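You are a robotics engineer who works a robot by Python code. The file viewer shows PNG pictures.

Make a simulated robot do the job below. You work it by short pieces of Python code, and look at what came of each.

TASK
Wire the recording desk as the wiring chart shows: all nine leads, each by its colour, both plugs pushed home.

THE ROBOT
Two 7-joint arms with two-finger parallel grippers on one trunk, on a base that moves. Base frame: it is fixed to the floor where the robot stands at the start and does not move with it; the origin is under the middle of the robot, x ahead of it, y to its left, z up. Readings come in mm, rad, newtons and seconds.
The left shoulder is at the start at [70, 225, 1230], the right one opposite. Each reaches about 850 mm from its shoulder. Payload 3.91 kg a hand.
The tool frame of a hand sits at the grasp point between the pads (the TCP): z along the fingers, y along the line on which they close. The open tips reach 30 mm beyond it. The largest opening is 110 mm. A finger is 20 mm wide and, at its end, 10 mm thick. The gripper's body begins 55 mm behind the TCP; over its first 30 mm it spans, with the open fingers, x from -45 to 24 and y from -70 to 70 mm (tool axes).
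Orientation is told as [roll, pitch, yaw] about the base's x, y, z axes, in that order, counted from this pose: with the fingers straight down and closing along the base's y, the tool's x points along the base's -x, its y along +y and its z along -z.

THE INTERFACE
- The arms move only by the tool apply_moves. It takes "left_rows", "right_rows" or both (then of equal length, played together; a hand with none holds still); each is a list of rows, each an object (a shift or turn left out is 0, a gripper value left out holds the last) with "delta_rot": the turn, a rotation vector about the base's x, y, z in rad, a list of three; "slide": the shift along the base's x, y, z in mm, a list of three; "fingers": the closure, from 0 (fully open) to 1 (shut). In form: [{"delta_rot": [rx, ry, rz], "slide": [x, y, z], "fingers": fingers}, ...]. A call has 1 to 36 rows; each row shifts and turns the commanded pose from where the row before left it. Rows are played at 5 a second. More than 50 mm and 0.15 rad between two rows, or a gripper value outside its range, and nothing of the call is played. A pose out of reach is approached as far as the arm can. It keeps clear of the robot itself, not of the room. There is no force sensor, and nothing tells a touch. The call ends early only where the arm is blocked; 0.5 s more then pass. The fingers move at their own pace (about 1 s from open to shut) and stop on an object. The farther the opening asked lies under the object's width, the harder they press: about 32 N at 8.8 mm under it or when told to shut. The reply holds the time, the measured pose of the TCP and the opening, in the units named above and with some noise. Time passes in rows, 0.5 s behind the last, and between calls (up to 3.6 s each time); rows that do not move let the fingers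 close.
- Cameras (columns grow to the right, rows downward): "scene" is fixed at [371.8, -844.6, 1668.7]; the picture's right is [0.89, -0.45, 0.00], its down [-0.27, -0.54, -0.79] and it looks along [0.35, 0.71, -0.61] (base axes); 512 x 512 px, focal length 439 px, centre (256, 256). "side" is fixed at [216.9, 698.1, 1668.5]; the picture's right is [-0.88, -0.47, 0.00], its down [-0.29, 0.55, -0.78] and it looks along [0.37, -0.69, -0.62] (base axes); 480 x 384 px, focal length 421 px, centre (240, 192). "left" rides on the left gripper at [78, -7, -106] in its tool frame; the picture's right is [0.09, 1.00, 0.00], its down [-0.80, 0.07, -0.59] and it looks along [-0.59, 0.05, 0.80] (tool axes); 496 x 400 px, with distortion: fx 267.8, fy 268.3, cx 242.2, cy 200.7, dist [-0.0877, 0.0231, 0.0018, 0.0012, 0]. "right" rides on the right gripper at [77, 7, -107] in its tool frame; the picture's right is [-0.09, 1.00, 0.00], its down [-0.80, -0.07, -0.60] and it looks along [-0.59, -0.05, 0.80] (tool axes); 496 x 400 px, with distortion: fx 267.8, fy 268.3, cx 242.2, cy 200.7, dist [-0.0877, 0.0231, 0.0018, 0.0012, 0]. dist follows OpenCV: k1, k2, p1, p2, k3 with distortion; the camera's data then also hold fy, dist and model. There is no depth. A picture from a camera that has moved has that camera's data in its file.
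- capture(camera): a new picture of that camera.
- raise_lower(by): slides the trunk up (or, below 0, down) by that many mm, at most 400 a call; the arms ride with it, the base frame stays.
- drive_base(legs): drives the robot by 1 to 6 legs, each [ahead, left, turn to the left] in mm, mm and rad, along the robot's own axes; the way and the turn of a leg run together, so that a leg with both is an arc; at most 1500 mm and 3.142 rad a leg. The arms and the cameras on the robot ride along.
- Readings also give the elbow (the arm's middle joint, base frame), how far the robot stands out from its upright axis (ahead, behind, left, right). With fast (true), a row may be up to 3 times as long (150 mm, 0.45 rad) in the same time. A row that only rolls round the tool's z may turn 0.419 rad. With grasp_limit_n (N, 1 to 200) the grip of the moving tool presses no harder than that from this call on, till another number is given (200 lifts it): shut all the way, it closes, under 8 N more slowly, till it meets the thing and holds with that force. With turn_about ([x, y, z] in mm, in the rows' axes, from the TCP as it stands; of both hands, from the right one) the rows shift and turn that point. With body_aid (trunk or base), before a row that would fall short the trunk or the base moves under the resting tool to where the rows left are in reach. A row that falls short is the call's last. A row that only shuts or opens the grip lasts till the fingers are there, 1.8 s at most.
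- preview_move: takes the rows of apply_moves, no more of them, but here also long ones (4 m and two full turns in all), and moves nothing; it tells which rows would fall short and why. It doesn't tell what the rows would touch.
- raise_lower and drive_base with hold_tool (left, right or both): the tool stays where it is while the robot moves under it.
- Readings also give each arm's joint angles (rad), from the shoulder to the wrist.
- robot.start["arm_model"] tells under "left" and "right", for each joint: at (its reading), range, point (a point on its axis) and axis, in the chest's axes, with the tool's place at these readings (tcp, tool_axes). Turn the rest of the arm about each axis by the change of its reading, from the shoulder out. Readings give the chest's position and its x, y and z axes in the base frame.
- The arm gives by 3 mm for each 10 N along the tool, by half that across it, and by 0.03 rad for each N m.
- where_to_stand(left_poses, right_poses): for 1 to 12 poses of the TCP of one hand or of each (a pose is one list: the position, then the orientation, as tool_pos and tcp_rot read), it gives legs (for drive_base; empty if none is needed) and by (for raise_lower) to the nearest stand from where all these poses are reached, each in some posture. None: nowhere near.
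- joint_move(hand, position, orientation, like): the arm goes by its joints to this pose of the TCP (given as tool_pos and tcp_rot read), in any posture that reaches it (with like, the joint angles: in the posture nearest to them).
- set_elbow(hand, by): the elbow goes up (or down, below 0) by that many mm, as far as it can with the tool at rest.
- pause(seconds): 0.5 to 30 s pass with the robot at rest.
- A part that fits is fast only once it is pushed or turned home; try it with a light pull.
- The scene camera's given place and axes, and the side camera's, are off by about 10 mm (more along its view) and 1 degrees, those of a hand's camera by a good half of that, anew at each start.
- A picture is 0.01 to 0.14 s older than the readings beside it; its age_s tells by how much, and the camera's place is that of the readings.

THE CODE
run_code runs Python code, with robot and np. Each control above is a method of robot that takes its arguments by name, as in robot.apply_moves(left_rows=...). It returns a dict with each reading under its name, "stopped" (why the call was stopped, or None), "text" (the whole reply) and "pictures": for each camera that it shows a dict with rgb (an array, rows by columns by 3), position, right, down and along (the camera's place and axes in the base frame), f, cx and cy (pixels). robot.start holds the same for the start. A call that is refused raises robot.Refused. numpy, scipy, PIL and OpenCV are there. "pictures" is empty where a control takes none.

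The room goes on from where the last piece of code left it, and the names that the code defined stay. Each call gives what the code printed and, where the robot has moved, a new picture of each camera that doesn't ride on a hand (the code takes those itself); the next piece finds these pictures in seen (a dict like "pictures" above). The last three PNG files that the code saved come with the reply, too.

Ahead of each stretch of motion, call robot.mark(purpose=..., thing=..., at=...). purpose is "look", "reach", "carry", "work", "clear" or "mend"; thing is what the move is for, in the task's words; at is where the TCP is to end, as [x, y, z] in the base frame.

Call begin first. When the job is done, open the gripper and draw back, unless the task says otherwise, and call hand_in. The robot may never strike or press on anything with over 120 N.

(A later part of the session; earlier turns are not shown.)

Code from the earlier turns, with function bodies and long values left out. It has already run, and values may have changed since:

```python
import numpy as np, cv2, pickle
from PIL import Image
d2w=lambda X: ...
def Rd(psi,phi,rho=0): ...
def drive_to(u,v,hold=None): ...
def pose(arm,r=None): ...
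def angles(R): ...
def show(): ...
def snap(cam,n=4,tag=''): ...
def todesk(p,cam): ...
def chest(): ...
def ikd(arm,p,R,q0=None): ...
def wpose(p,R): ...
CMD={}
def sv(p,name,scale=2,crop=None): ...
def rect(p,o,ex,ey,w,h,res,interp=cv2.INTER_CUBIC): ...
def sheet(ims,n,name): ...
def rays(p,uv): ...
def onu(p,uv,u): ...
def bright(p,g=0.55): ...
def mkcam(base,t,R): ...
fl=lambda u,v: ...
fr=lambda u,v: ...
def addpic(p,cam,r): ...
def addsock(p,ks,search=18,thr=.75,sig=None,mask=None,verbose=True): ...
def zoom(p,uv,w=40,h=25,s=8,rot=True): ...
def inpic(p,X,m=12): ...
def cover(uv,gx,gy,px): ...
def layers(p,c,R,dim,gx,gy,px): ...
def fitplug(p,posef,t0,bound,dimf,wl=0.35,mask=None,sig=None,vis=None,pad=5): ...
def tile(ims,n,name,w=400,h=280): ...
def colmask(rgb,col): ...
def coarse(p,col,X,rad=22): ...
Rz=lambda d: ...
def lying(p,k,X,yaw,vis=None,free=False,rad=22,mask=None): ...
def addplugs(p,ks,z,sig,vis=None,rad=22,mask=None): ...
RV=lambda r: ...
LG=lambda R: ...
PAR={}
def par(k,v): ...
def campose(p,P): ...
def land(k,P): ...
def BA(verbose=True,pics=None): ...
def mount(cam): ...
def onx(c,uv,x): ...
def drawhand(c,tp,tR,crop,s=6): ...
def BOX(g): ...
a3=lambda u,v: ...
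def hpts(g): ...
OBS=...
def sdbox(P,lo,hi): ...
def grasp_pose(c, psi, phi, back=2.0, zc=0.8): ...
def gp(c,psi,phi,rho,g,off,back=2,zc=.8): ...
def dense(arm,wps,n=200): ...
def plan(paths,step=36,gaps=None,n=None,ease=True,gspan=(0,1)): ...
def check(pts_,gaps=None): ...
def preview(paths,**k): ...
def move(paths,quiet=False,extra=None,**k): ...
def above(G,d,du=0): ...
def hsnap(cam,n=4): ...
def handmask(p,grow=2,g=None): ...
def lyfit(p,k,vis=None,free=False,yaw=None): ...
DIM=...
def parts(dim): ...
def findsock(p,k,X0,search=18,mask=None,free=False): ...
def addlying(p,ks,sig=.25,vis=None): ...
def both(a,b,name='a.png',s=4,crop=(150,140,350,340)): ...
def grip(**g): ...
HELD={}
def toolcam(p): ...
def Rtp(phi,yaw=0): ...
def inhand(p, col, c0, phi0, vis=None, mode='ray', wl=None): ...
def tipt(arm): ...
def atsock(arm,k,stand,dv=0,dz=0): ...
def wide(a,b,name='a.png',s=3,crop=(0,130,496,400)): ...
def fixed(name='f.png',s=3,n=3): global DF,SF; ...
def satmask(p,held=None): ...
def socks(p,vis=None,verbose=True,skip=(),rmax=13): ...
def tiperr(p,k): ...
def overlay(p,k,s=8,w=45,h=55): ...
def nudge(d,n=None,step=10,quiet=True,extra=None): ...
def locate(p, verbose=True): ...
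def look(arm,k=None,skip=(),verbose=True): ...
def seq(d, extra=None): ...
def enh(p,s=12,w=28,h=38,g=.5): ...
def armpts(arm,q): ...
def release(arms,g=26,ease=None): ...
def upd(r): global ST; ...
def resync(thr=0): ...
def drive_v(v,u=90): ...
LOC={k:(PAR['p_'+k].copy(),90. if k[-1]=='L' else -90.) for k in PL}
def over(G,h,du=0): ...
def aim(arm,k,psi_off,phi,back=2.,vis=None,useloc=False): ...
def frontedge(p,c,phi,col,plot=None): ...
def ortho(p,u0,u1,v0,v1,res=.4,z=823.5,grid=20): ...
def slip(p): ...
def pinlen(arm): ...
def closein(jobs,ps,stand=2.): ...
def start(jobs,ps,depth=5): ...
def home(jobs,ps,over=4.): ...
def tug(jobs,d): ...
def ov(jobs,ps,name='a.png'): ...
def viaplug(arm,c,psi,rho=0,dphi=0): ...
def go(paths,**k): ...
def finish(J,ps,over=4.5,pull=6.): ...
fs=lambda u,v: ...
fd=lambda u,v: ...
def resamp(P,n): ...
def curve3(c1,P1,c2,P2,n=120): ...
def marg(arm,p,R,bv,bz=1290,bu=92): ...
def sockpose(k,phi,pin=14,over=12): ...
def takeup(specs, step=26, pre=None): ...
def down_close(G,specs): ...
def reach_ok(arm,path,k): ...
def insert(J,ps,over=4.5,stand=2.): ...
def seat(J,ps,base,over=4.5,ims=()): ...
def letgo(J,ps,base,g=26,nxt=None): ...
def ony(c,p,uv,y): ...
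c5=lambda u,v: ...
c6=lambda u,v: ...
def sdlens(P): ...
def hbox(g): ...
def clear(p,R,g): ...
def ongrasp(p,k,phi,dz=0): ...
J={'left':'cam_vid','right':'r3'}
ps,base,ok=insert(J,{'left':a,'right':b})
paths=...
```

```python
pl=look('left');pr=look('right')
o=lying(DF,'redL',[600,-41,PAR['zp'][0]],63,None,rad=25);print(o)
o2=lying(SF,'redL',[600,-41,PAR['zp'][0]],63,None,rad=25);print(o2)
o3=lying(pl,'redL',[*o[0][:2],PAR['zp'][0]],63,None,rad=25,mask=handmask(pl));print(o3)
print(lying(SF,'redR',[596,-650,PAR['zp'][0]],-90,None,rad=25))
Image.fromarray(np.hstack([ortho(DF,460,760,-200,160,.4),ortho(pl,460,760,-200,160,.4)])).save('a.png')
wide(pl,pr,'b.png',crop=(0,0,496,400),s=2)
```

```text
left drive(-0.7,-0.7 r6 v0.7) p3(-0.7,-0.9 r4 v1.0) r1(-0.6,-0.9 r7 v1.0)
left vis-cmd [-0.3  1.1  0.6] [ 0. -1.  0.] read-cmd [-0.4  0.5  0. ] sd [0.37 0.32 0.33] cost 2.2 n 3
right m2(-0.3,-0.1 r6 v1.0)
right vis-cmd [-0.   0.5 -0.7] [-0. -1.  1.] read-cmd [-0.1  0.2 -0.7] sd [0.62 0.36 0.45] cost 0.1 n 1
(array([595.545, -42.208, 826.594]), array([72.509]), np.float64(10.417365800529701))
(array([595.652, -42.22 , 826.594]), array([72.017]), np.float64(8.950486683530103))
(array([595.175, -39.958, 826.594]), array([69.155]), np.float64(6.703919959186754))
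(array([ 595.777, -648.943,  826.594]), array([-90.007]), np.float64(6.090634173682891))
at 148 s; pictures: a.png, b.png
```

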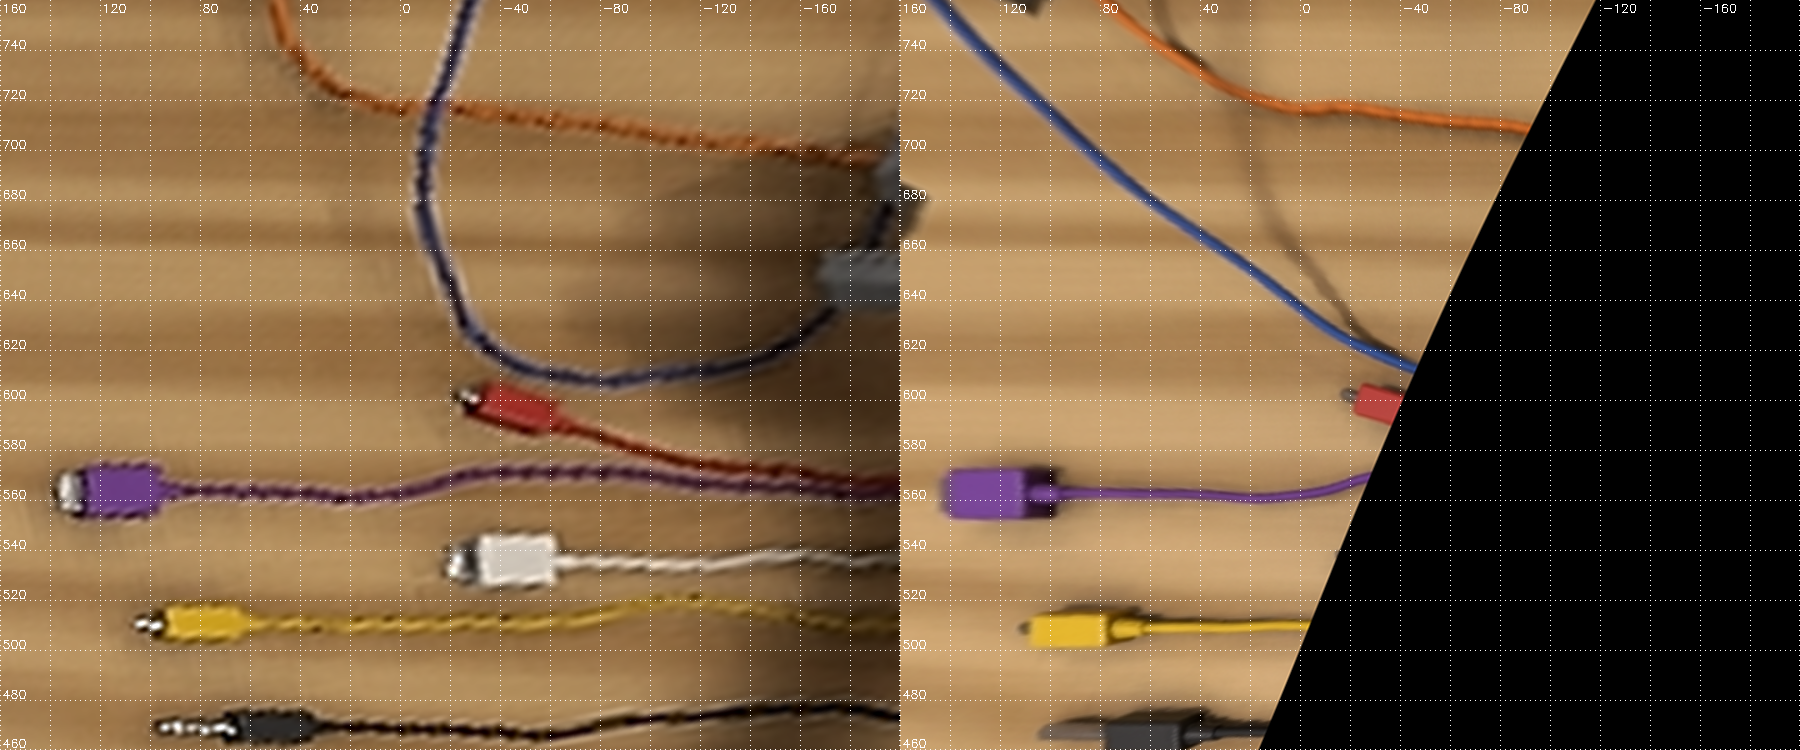

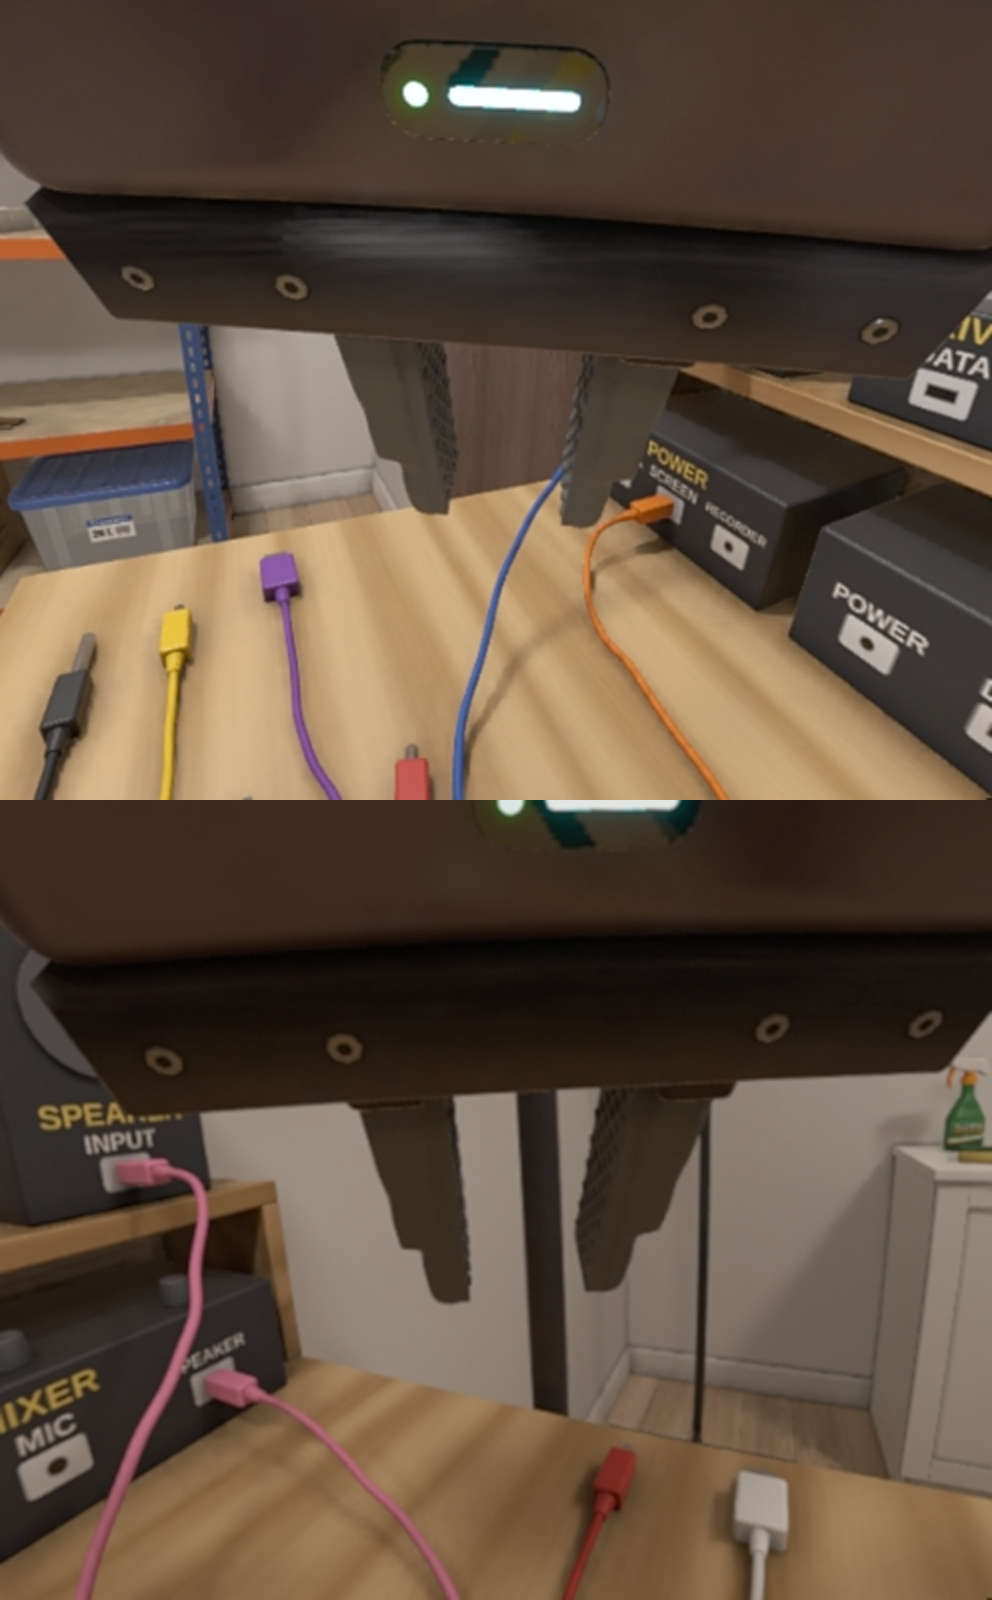

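```python
LOC['redL']=(np.array([595.4,-41.0]),70.5);LOC['redR']=(np.array([595.8,-649.5]),-90.)
SP={'left':('redL',70.5,26,18,2),'right':('redR',-90,45,24,4)}
for a_,s in SP.items():
    g=grasp_pose(LOC[s[0]][0],s[1],s[2],s[4],0);print(a_,g[0].round(1),marg(a_,*g,-346),marg(a_,*over(g,55),-346),clear(*g,s[3]))
robot.mark(purpose='reach',thing='red lead',at=d2w(grasp_pose(LOC['redL'][0],70.5,26,2,0)[0]).tolist())
G=takeup(SP)
pl=look('left')
Image.fromarray(ortho(pl,540,660,-110,30,.12,grid=10)).save('b.png')
```

```text
left [591.1 -53.1 852.9] 0.37 0.23 {'fing': (197.3, 'lowdev'), 'body': (170.8, 'lowdev'), 'tipz': 0.0, 'bodyz': 70.3}
right [ 595.8 -631.4  849.9] 0.13 0.01 {'fing': (71.7, 'pole'), 'body': (110.1, 'pole'), 'tipz': 0.0, 'bodyz': 37.5}
left 10 fing (184.8, 'lowdev') body (173.0, 'lowdev') tipz 15.0 bodyz 85.3
right 10 fing (71.7, 'pole') body (110.1, 'pole') tipz 15.0 bodyz 52.5
left rows 10 at [590.7 -50.6 868.4] err [-0.4  2.5  0.5] [ 3.  2. -2.] gap 17.8 q [ 0.16  0.44 -0.4   1.69  0.09 -1.68  1.5 ] t 150.1
right rows 10 at [ 596.1 -629.6  865. ] err [0.3 1.8 0.1] [-1.  4.  1.] gap 23.9 q [ 0.44  0.43 -0.7   1.42 -0.28 -1.93  2.3 ] t 150.1
left 
left vis-cmd [-0.2  2.9 -0.4] [ 3.  2. -2.] read-cmd [-0.2  2.9 -0.4] sd [0.7 0.7 0.7] cost 0.0 n 0
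redL moved [0.6 0.3 0. ] yaw [72.9] rms 6.3
left down by [  0.8  -2.6 -14.6]
right 
right vis-cmd [0.2 1.5 0.2] [-2.  3.  1.] read-cmd [0.2 1.5 0.2] sd [0.7 0.7 0.7] cost 0.0 n 0
redR moved [-0.7  0.9  0. ] yaw [-89.7] rms 4.5
right down by [ -0.9  -0.7 -15.2]
left 
left vis-cmd [-0.2  2.9 -0.4] [ 3.  2. -2.] read-cmd [-0.2  2.9 -0.4] sd [0.7 0.7 0.7] cost 0.0 n 0
at 150 s; pictures: scene, side, a.png, b.png
```

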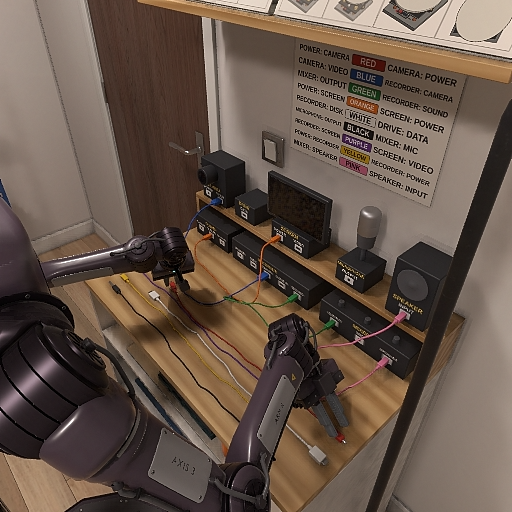

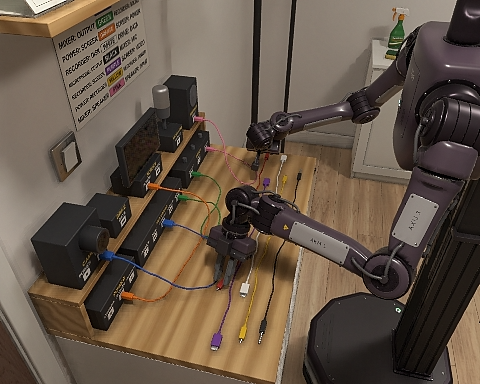

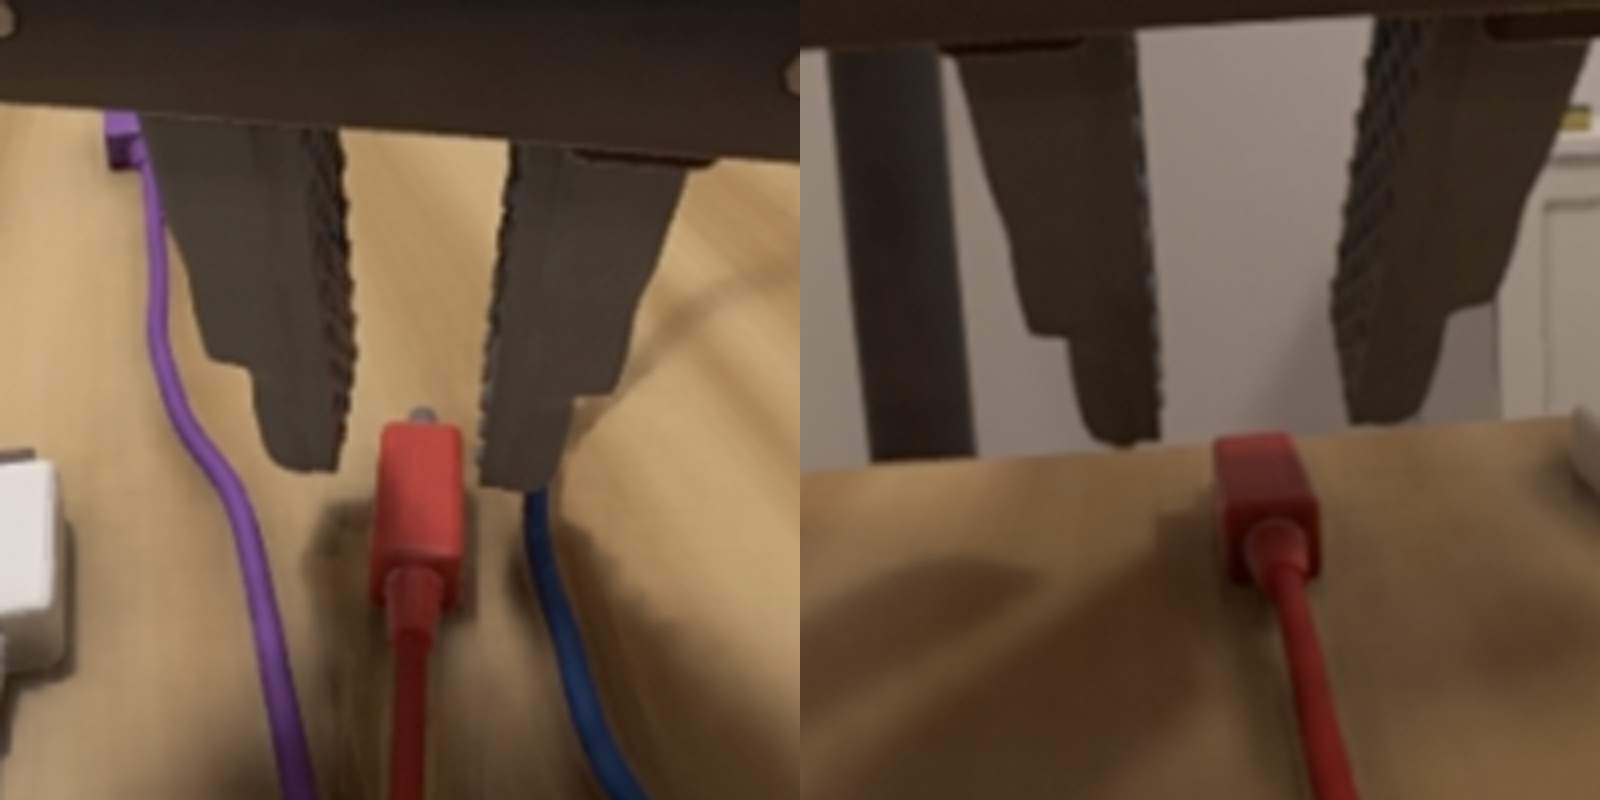

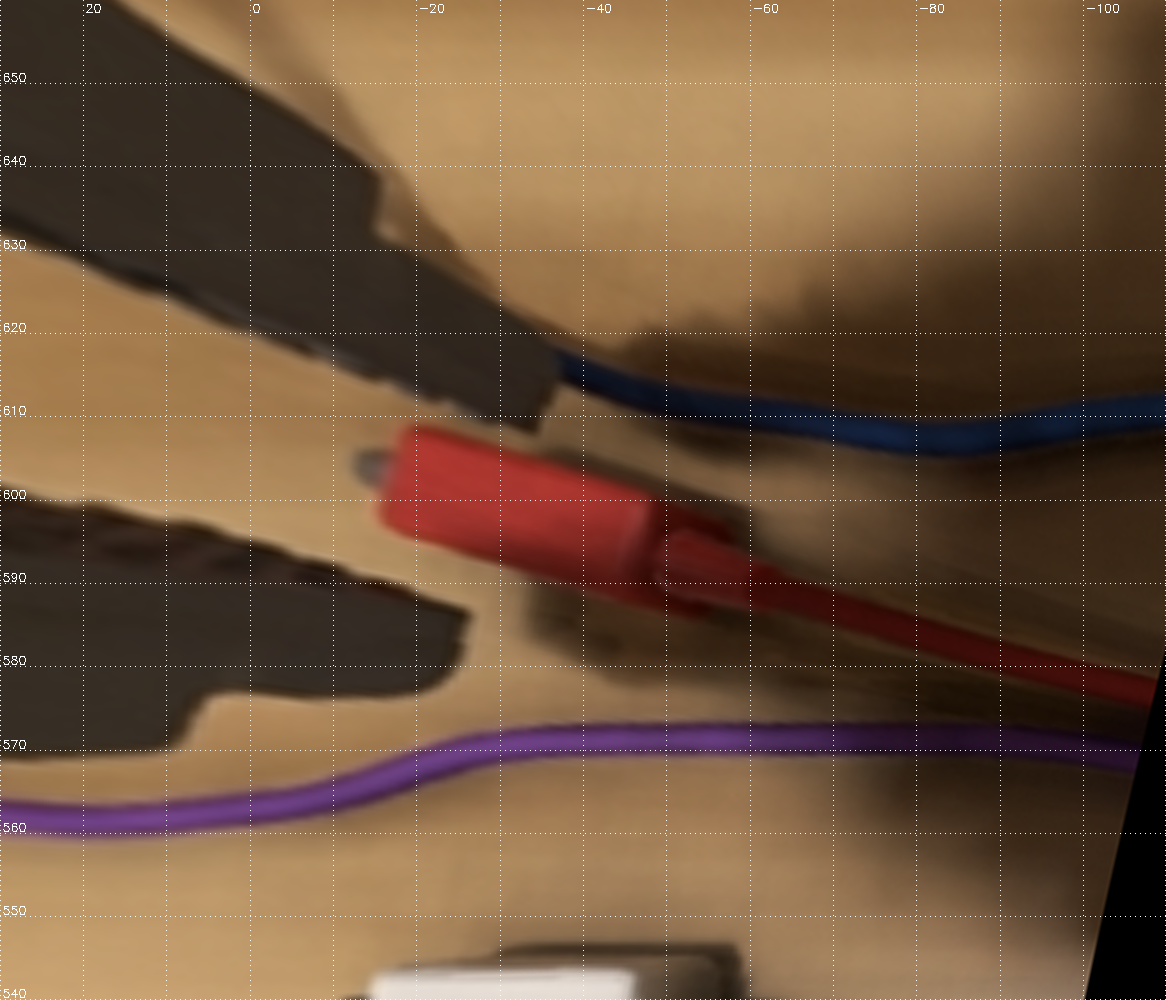

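```python
err=pl['vp']-CMD['left'][0]
g=grasp_pose(LOC['redL'][0],72.5,26,2,0);nrm=np.array([np.sin(np.radians(72.5)),-np.cos(np.radians(72.5)),0])
G['left']=(g[0]-err*0.8-1.2*nrm,g[1]);G['right']=(G['right'][0]+[0,0,-.9],G['right'][1])
SP['left']=('redL',72.5,26,18,2)
down_close(G,SP)
```

```text
left rows 3 at [590.3 -49.7 852.6] err [-0.8  5.1 -0.6] [ 4.  2. -1.] gap 17.8 q [ 0.17  0.44 -0.43  1.64  0.11 -1.66  1.54] t 151.6
right rows 3 at [ 595.6 -630.8  848.4] err [ 0.7  1.2 -0.4] [-1.  4.  3.] gap 23.9 q [ 0.44  0.43 -0.73  1.38 -0.27 -1.89  2.32] t 151.6
left plug in tool [ 2.6  1.3 27.8] moved [-3.4 -0.3] tipz -0.3
right plug in tool [ 3.3  1.1 28.2] moved [ 0.7 -0. ] tipz -1.1
left gap 11.6 err [-1.3  5.3 -0.3] t 152.6
right gap 11.9 err [ 1.   1.6 -0.4] t 152.6
left redL centre in tool [ 2.45  0.05 28.08] shift (axis,up) [-0.69 -0.13]
right redR centre in tool [ 2.75 -0.25 28.57] shift (axis,up) [0.27 0.14]
at 153 s; pictures: scene, side, a.png
```

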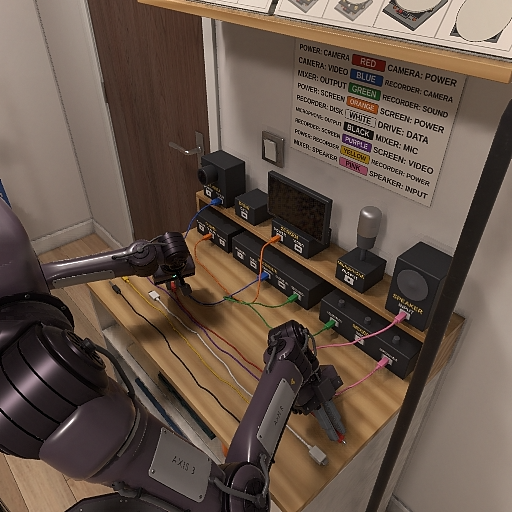

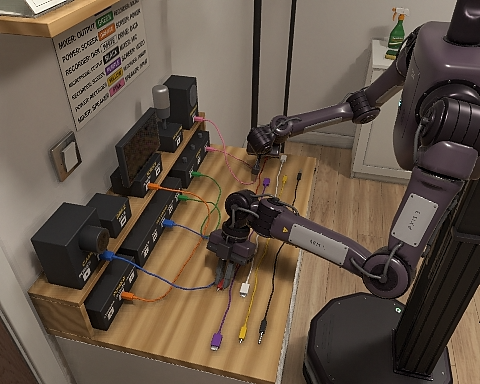

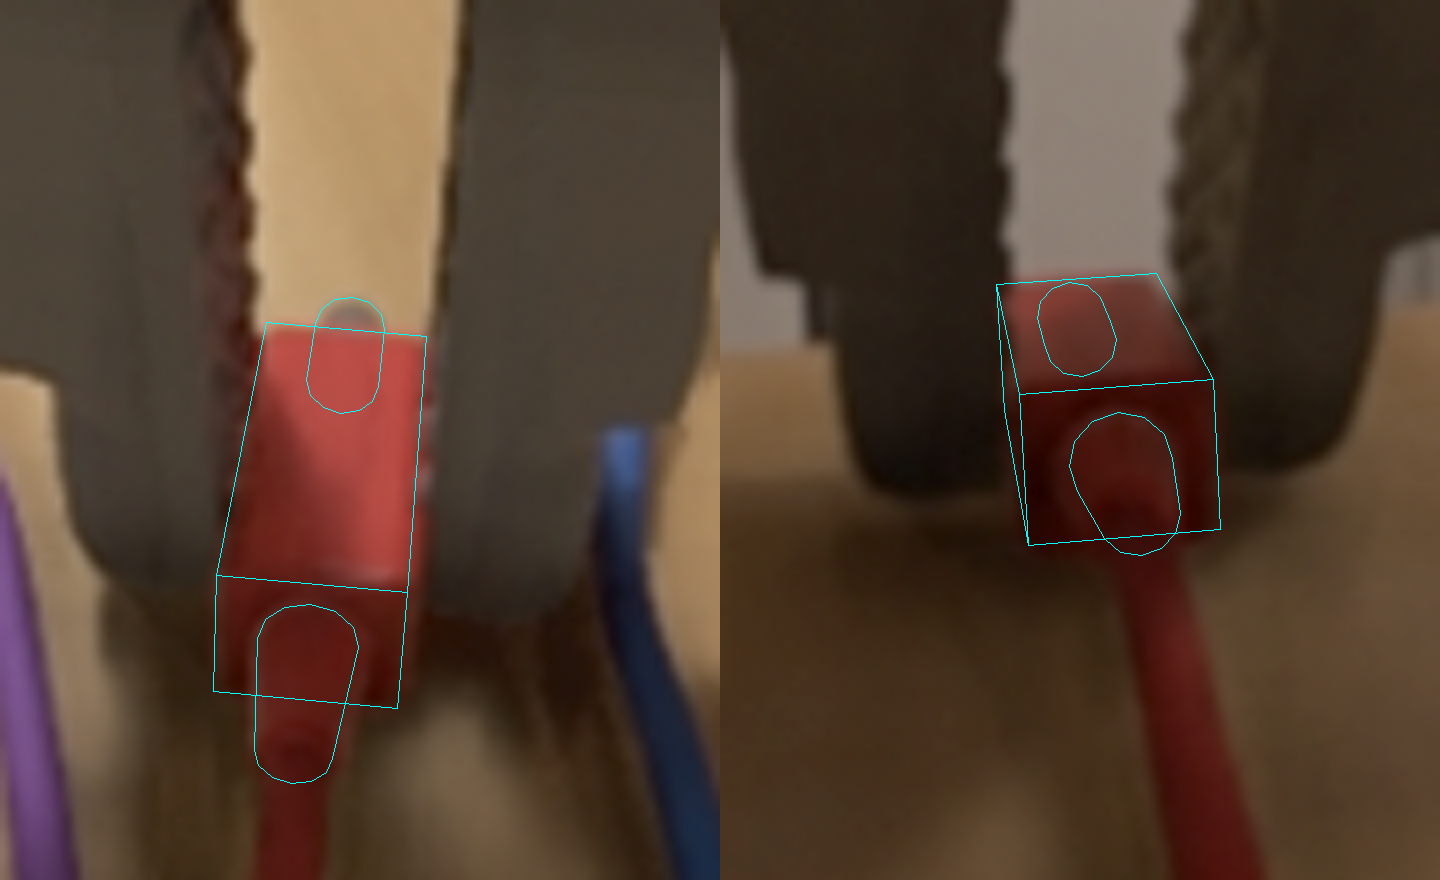

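```python
print(HELD)
for c,psi,dp in [((585,-60,930),65,0),((585,-60,930),65,6),((585,-60,950),60,8)]:
    print('L',c,psi,dp,marg('left',*viaplug('left',c,psi,0,dp),-346))
for c,psi,dp in [((590,-635,870),-85,0),((585,-630,930),-70,0),((585,-630,930),-70,6),((585,-630,930),-60,0),((585,-630,950),-60,6),((600,-630,940),-50,0)]:
    print('R',c,psi,dp,marg('right',*viaplug('right',c,psi,0,dp),-346))
for bv in (20,40,60,80,100):
    print(bv,[marg('left',*atsock('left','p1',s),bv) for s in (60,9,-20)],[marg('right',*atsock('right','cam_pow',s),bv) for s in (60,9,-20)])
print(clear(*atsock('right','cam_pow',-10),12),clear(*atsock('right','cam_pow',-10),24),clear(*atsock('left','p1',-10),24))
print(OBS)
```

```text
{'left': {'col': 'red', 'c': array([ 2.451,  0.05 , 28.082]), 'phi': 26, 'yaw': 0, 'ref': {'position': array([ 561.982, -156.658,  920.047]), 'right': array([-0.973,  0.225, -0.053]), 'down': array([0.058, 0.461, 0.885]), 'along': array([ 0.223,  0.858, -0.462]), 'f': 267.8, 'cx': 242.2, 'cy': 200.7, 'fy': 268.3, 'dist': array([-0.088,  0.023,  0.002,  0.001,  0.   ]), 'model': 'radial', 'age_s': 0.034, 'rgb': array([[[ 45,  25,   6],
        [ 44,  24,   3],
        [ 58,  36,  12],
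        ...,
        [170, 134,  93],
        [171, 136,  94],
        [172, 136,  94]],

       [[106,  82,  56],
        [103,  79,  52],
        [102,  76,  49],
        ...,
        [171, 136,  94],
        [172, 136,  94],
        [172, 136,  94]],

       [[113,  86,  56],
        [112,  84,  54],
        [109,  82,  52],
        ...,
        [170, 135,  93],
        [171, 135,  93],
        [173, 136,  95]],

       ...,

       [[ 49,  35,  26],
        [ 49,  35,  26],
        [ 50,  35,  26],
        ...,
        [ 39,  26,  23],
        [ 39,  26,  22],
        [ 40,  26,  23]],

       [[ 49,  35,  26],
        [ 49,  34,  25],
        [ 49,  34,  26],
        ...,
        [ 39,  26,  22],
        [ 39,  26,  22],
        [ 40,  26,  22]],

       [[ 50,  36,  26],
        [ 50,  35,  26],
        [ 49,  35,  26],
        ...,
        [ 38,  26,  22],
        [ 38,  26,  22],
        [ 39,  25,  21]]], shape=(400, 496, 3), dtype=uint8), 'cam': 'left', 'tag': '', 'tp': array([589.821, -49.595, 852.9  ]), 'tR': array([[-0.27 , -0.954,  0.135],
       [-0.858,  0.301,  0.415],
       [-0.437, -0.004, -0.9  ]]), 'gap': 11.6, 'i': 129, 'raw': (array([ 562.132, -163.807,  914.1  ]), array([[-0.973,  0.069,  0.221],
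       [ 0.227,  0.461,  0.858],
       [-0.043,  0.885, -0.464]])), 'obs': {}, 'cp': array([591.204, -50.93 , 852.664]), 'cR': array([[-0.271, -0.953,  0.137],
       [-0.857,  0.304,  0.416],
       [-0.438, -0.005, -0.899]]), 'vp': array([590.513, -50.262, 852.782]), 'vR': array([[-0.27 , -0.953,  0.136],
       [-0.858,  0.303,  0.416],
       [-0.437, -0.004, -0.899]]), 'cmd': (array([591.115, -54.867, 853.236]), array([[-0.27 , -0.954,  0.132],
       [-0.857,  0.301,  0.418],
       [-0.438,  0.   , -0.899]]))}}, 'right': {'col': 'red', 'c': array([ 2.749, -0.25 , 28.569]), 'phi': 45, 'yaw': 0, 'ref': {'position': array([ 606.16 , -506.128,  868.961]), 'right': array([ 0.997, -0.057,  0.054]), 'down': array([-0.061, -0.138,  0.989]), 'along': array([-0.049, -0.989, -0.141]), 'f': 267.8, 'cx': 242.2, 'cy': 200.7, 'fy': 268.3, 'dist': array([-0.088,  0.023,  0.002,  0.001,  0.   ]), 'model': 'radial', 'age_s': 0.051, 'rgb': array([[[ 55,  34,  14],
        [ 56,  34,  13],
        [ 73,  49,  25],
        ...,
        [108,  79,  50],
        [108,  79,  50],
        [107,  78,  49]],

       [[ 98,  73,  49],
        [ 98,  72,  48],
        [101,  74,  48],
        ...,
        [107,  78,  49],
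        [107,  78,  48],
        [106,  78,  49]],

       [[110,  82,  54],
        [110,  81,  53],
        [110,  81,  52],
        ...,
        [107,  77,  49],
        [106,  77,  49],
        [106,  77,  48]],

       ...,

       [[ 42,  27,  16],
        [ 41,  27,  16],
        [ 41,  27,  16],
        ...,
        [ 42,  27,  16],
        [ 42,  27,  17],
        [ 42,  27,  17]],

       [[ 41,  26,  16],
        [ 40,  26,  15],
        [ 41,  26,  16],
        ...,
        [ 42,  27,  16],
        [ 42,  27,  17],
        [ 43,  27,  17]],

       [[ 42,  27,  16],
        [ 41,  26,  15],
        [ 40,  26,  15],
        ...,
        [ 42,  27,  17],
        [ 42,  27,  17],
        [ 42,  27,  17]]], shape=(400, 496, 3), dtype=uint8), 'cam': 'right', 'tag': '', 'tp': array([ 595.923, -630.456,  848.4  ]), 'tR': array([[-0.004,  1.   , -0.004],
       [ 0.707,  0.001, -0.708],
       [-0.708, -0.006, -0.707]]), 'gap': 11.9, 'i': 130, 'raw': (array([ 600.797, -500.748,  869.   ]), array([[ 0.996, -0.065, -0.052],
       [-0.061, -0.145, -0.988],
       [ 0.057,  0.987, -0.148]])), 'obs': {}, 'cp': array([ 594.163, -630.722,  849.296]), 'cR': array([[-0.005,  1.   , -0.002],
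       [ 0.705,  0.002, -0.709],
       [-0.709, -0.005, -0.705]]), 'vp': array([ 595.043, -630.589,  848.848]), 'vR': array([[-0.004,  1.   , -0.003],
       [ 0.706,  0.001, -0.708],
       [-0.708, -0.005, -0.706]]), 'cmd': (array([ 594.892, -632.019,  848.784]), array([[-0.   ,  1.   ,  0.   ],
       [ 0.707,  0.   , -0.707],
       [-0.707, -0.   , -0.707]]))}}}
L (585, -60, 930) 65 0 0.13
L (585, -60, 930) 65 6 0.13
L (585, -60, 950) 60 8 0.14
R (590, -635, 870) -85 0 0.05
R (585, -630, 930) -70 0 0.05
R (585, -630, 930) -70 6 0.02
R (585, -630, 930) -60 0 0.16
R (585, -630, 950) -60 6 0.1
R (600, -630, 940) -50 0 0.29
20 [0.62, 0.57, 0.49] [0.37, 0.26, 0.16]
40 [0.58, 0.53, 0.46] [0.42, 0.33, 0.24]
60 [0.56, 0.5, 0.41] [0.47, 0.39, 0.32]
80 [0.53, 0.45, 0.37] [0.53, 0.45, 0.38]
100 [0.5, 0.41, 0.31] [0.57, 0.5, 0.43]
{'fing': (5.5, 'camera'), 'body': (5.7, 'lens'), 'tipz': 142.7, 'bodyz': 180.1} {'fing': (5.4, 'camera'), 'body': (5.7, 'lens'), 'tipz': 142.7, 'bodyz': 180.1} {'fing': (3.3, 'lowdev'), 'body': (36.3, 'shelf'), 'tipz': 23.6, 'bodyz': 93.9}
{'lowdev': ([814, -655, 810], [930, 150, 896]), 'shelf': ([839, -680, 935], [960, 178, 951]), 'sideL': ([839, 163, 810], [960, 178, 949]), 'sideR': ([839, -680, 810], [960, -665, 949]), 'camera': ([849, 38, 948], [940, 133, 1100]), 'drive': ([849, -95, 948], [930, -25, 1010]), 'scrbase': ([850, -315, 948], [930, -175, 1010]), 'screen': ([862, -350, 1000], [890, -140, 1140]), 'mic': ([850, -490, 948], [930, -410, 1010]), 'mic2': ([865, -475, 1000], [915, -425, 1160]), 'spk': ([848, -652, 948], [940, -557, 1100]), 'pole': ([645, -760, 0], [680, -726, 1700]), 'wshelf': ([720, -700, 1490], [960, 185, 1540]), 'knob0': ([827, -458, 890], [843, -442, 907]), 'knob1': ([827, -538, 890], [843, -522, 907]), 'knob2': ([827, -618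, 890], [843, -602, 907])}
at 153 s; pictures: none, as the robot has not moved
```

```python
robot.mark(purpose='carry',thing='red lead',at=d2w(atsock('left','p1',9)[0]).tolist())
paths={'left':[viaplug('left',(592,-46,860),72),viaplug('left',(590,-55,945),60,0,4)],
       'right':[viaplug('right',(595,-642,860),-84),viaplug('right',(598,-630,945),-55)]}
go(paths);fixed()
pl=look('left');pr=look('right');print(slip(pl),slip(pr))
Image.fromarray(np.hstack([overlay(pl,'r3'),overlay(pr,'r3')])).save('a.png')
```

```text
left 7 fing (200.4, 'lowdev') body (170.2, 'lowdev') tipz 0.3 bodyz 70.6
right 7 fing (74.0, 'pole') body (109.7, 'pole') tipz -1.1 bodyz 36.4
left rows 7 at [584.3 -62.9 971.5] err [0.2 2.4 1. ] [2. 2. 3.] gap 11.6 q [ 0.18  0.5  -0.37  1.96  0.04 -1.86  1.36] t 154.5
right rows 7 at [ 586.3 -614.5  965.8] err [-1.5  0.4 -1.3] [-2.  4.  2.] gap 11.9 q [ 0.27  0.61 -0.54  1.96 -0.5  -1.82  1.95] t 154.5
left p1(0.2,0.4 r4 v1.0) p3(0.5,0.5 r5 v1.0) r1(0.7,0.5 r7 v1.0)
left vis-cmd [-0.8  1.8  0.9] [2. 1. 3.] read-cmd [-0.3  2.6  1. ] sd [0.44 0.32 0.4 ] cost 2.5 n 3
right 
right vis-cmd [-2.2  0.9 -0.8] [-1.  2.  2.] read-cmd [-2.2  0.9 -0.8] sd [0.7 0.7 0.7] cost 0.0 n 0
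0.31 5.53
at 155 s; pictures: scene, side, f.png, a.png
```

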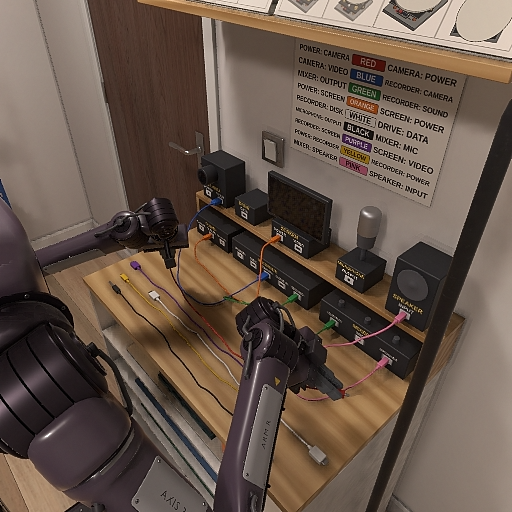

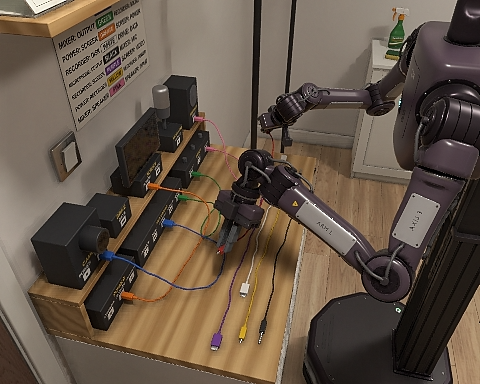

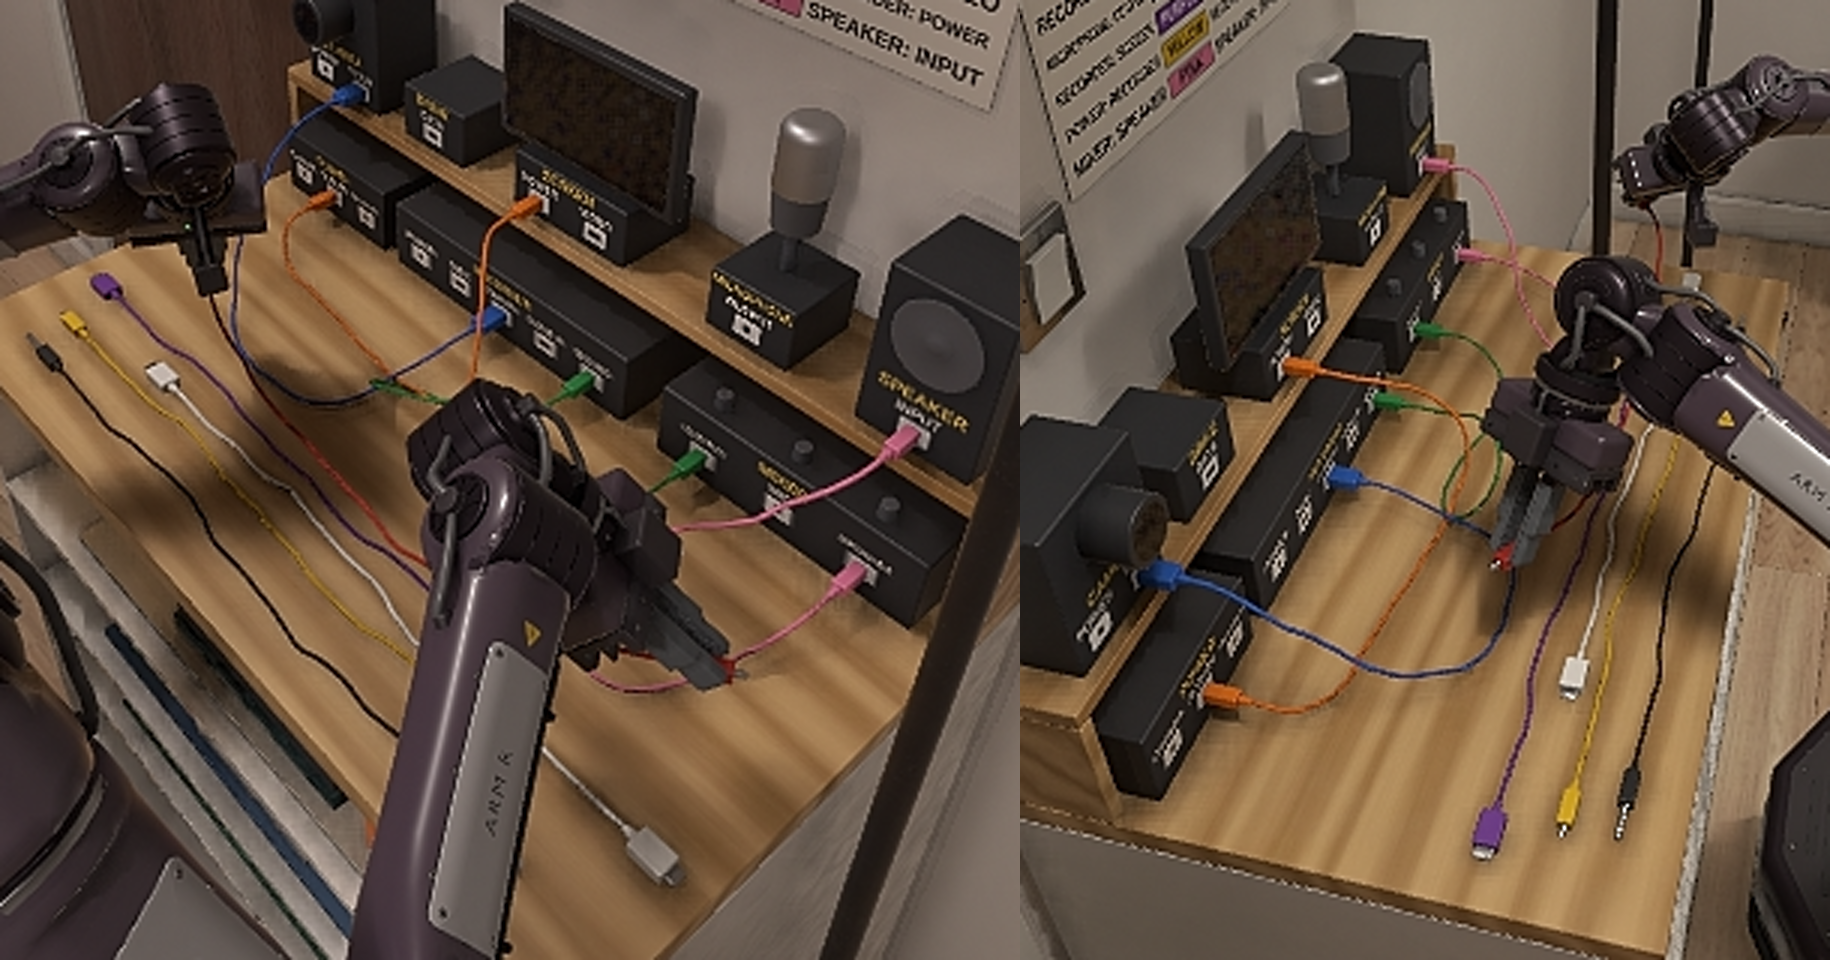

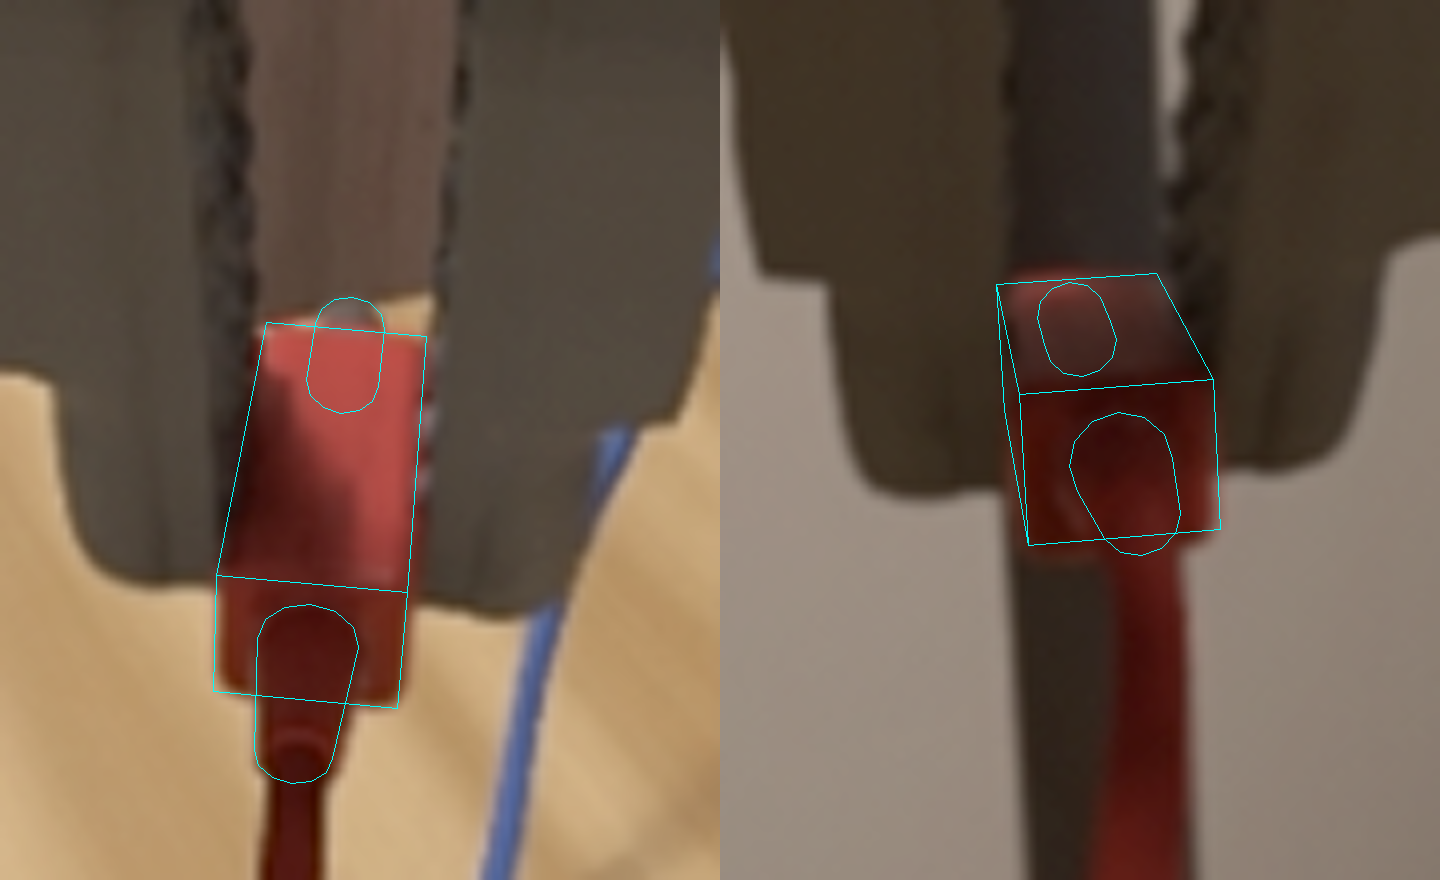

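```python
def cropz(p,s=9):
    return cv2.resize(((p['rgb'][::-1,::-1][200:300,215:305]/255.)**.7*255).astype(np.uint8),None,fx=s,fy=s,interpolation=cv2.INTER_CUBIC)
Image.fromarray(np.hstack([cropz(HELD['right']['ref']),cropz(pr)])).save('a.png')
```

```text
at 155 s; pictures: a.png
```

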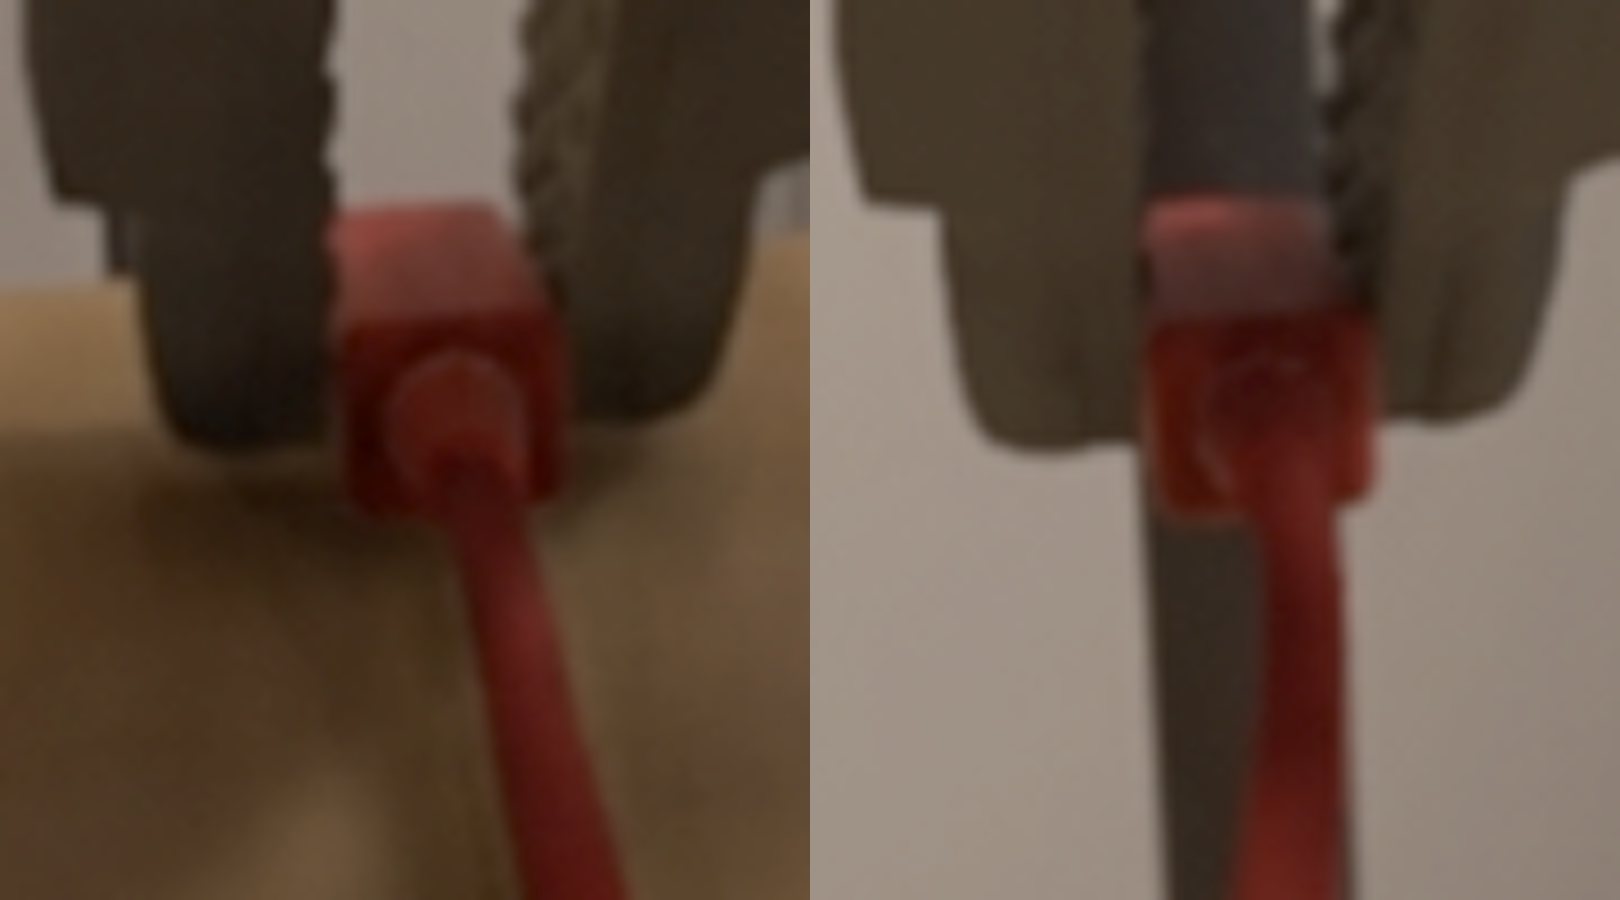

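```python
drive_v(30);show();fixed()
pl=look('left');pr=look('right');print(slip(pl),slip(pr))
Image.fromarray(np.hstack([overlay(pl,'p1'),overlay(pr,'r3')])).save('a.png')
```

```text
base (array([86.999, 28.972]), 0.259)
left [583.  307.9 970.9] [60.1  30.14  0.15] gap 11.6 q [ 0.18  0.5  -0.37  1.96  0.04 -1.86  1.36] elb [ 228.  387. 1032.]
right [ 586.5 -243.6  966.4] [-55.12  44.81  -0.2 ] gap 11.9 q [ 0.27  0.61 -0.54  1.96 -0.5  -1.82  1.95] elb [ 241. -362. 1054.]
t 157.7 chest [  94.   25. 1290.]
left 
left vis-cmd [ 0.4 -0.1  1. ] [ 0. -1. -1.] read-cmd [ 0.4 -0.1  1. ] sd [0.7 0.7 0.7] cost 0.0 n 0
right scr_vid(0.4,-0.5 r4 v1.0) mic(0.1,-0.4 r4 v1.0) r4(0.1,-0.4 r5 v1.0)
right vis-cmd [-0.3 -0.   0.6] [-0. -3.  1.] read-cmd [-0.2  0.2  0.3] sd [0.39 0.31 0.36] cost 1.7 n 3
0.24 0.16
at 158 s; pictures: scene, side, f.png, a.png
```

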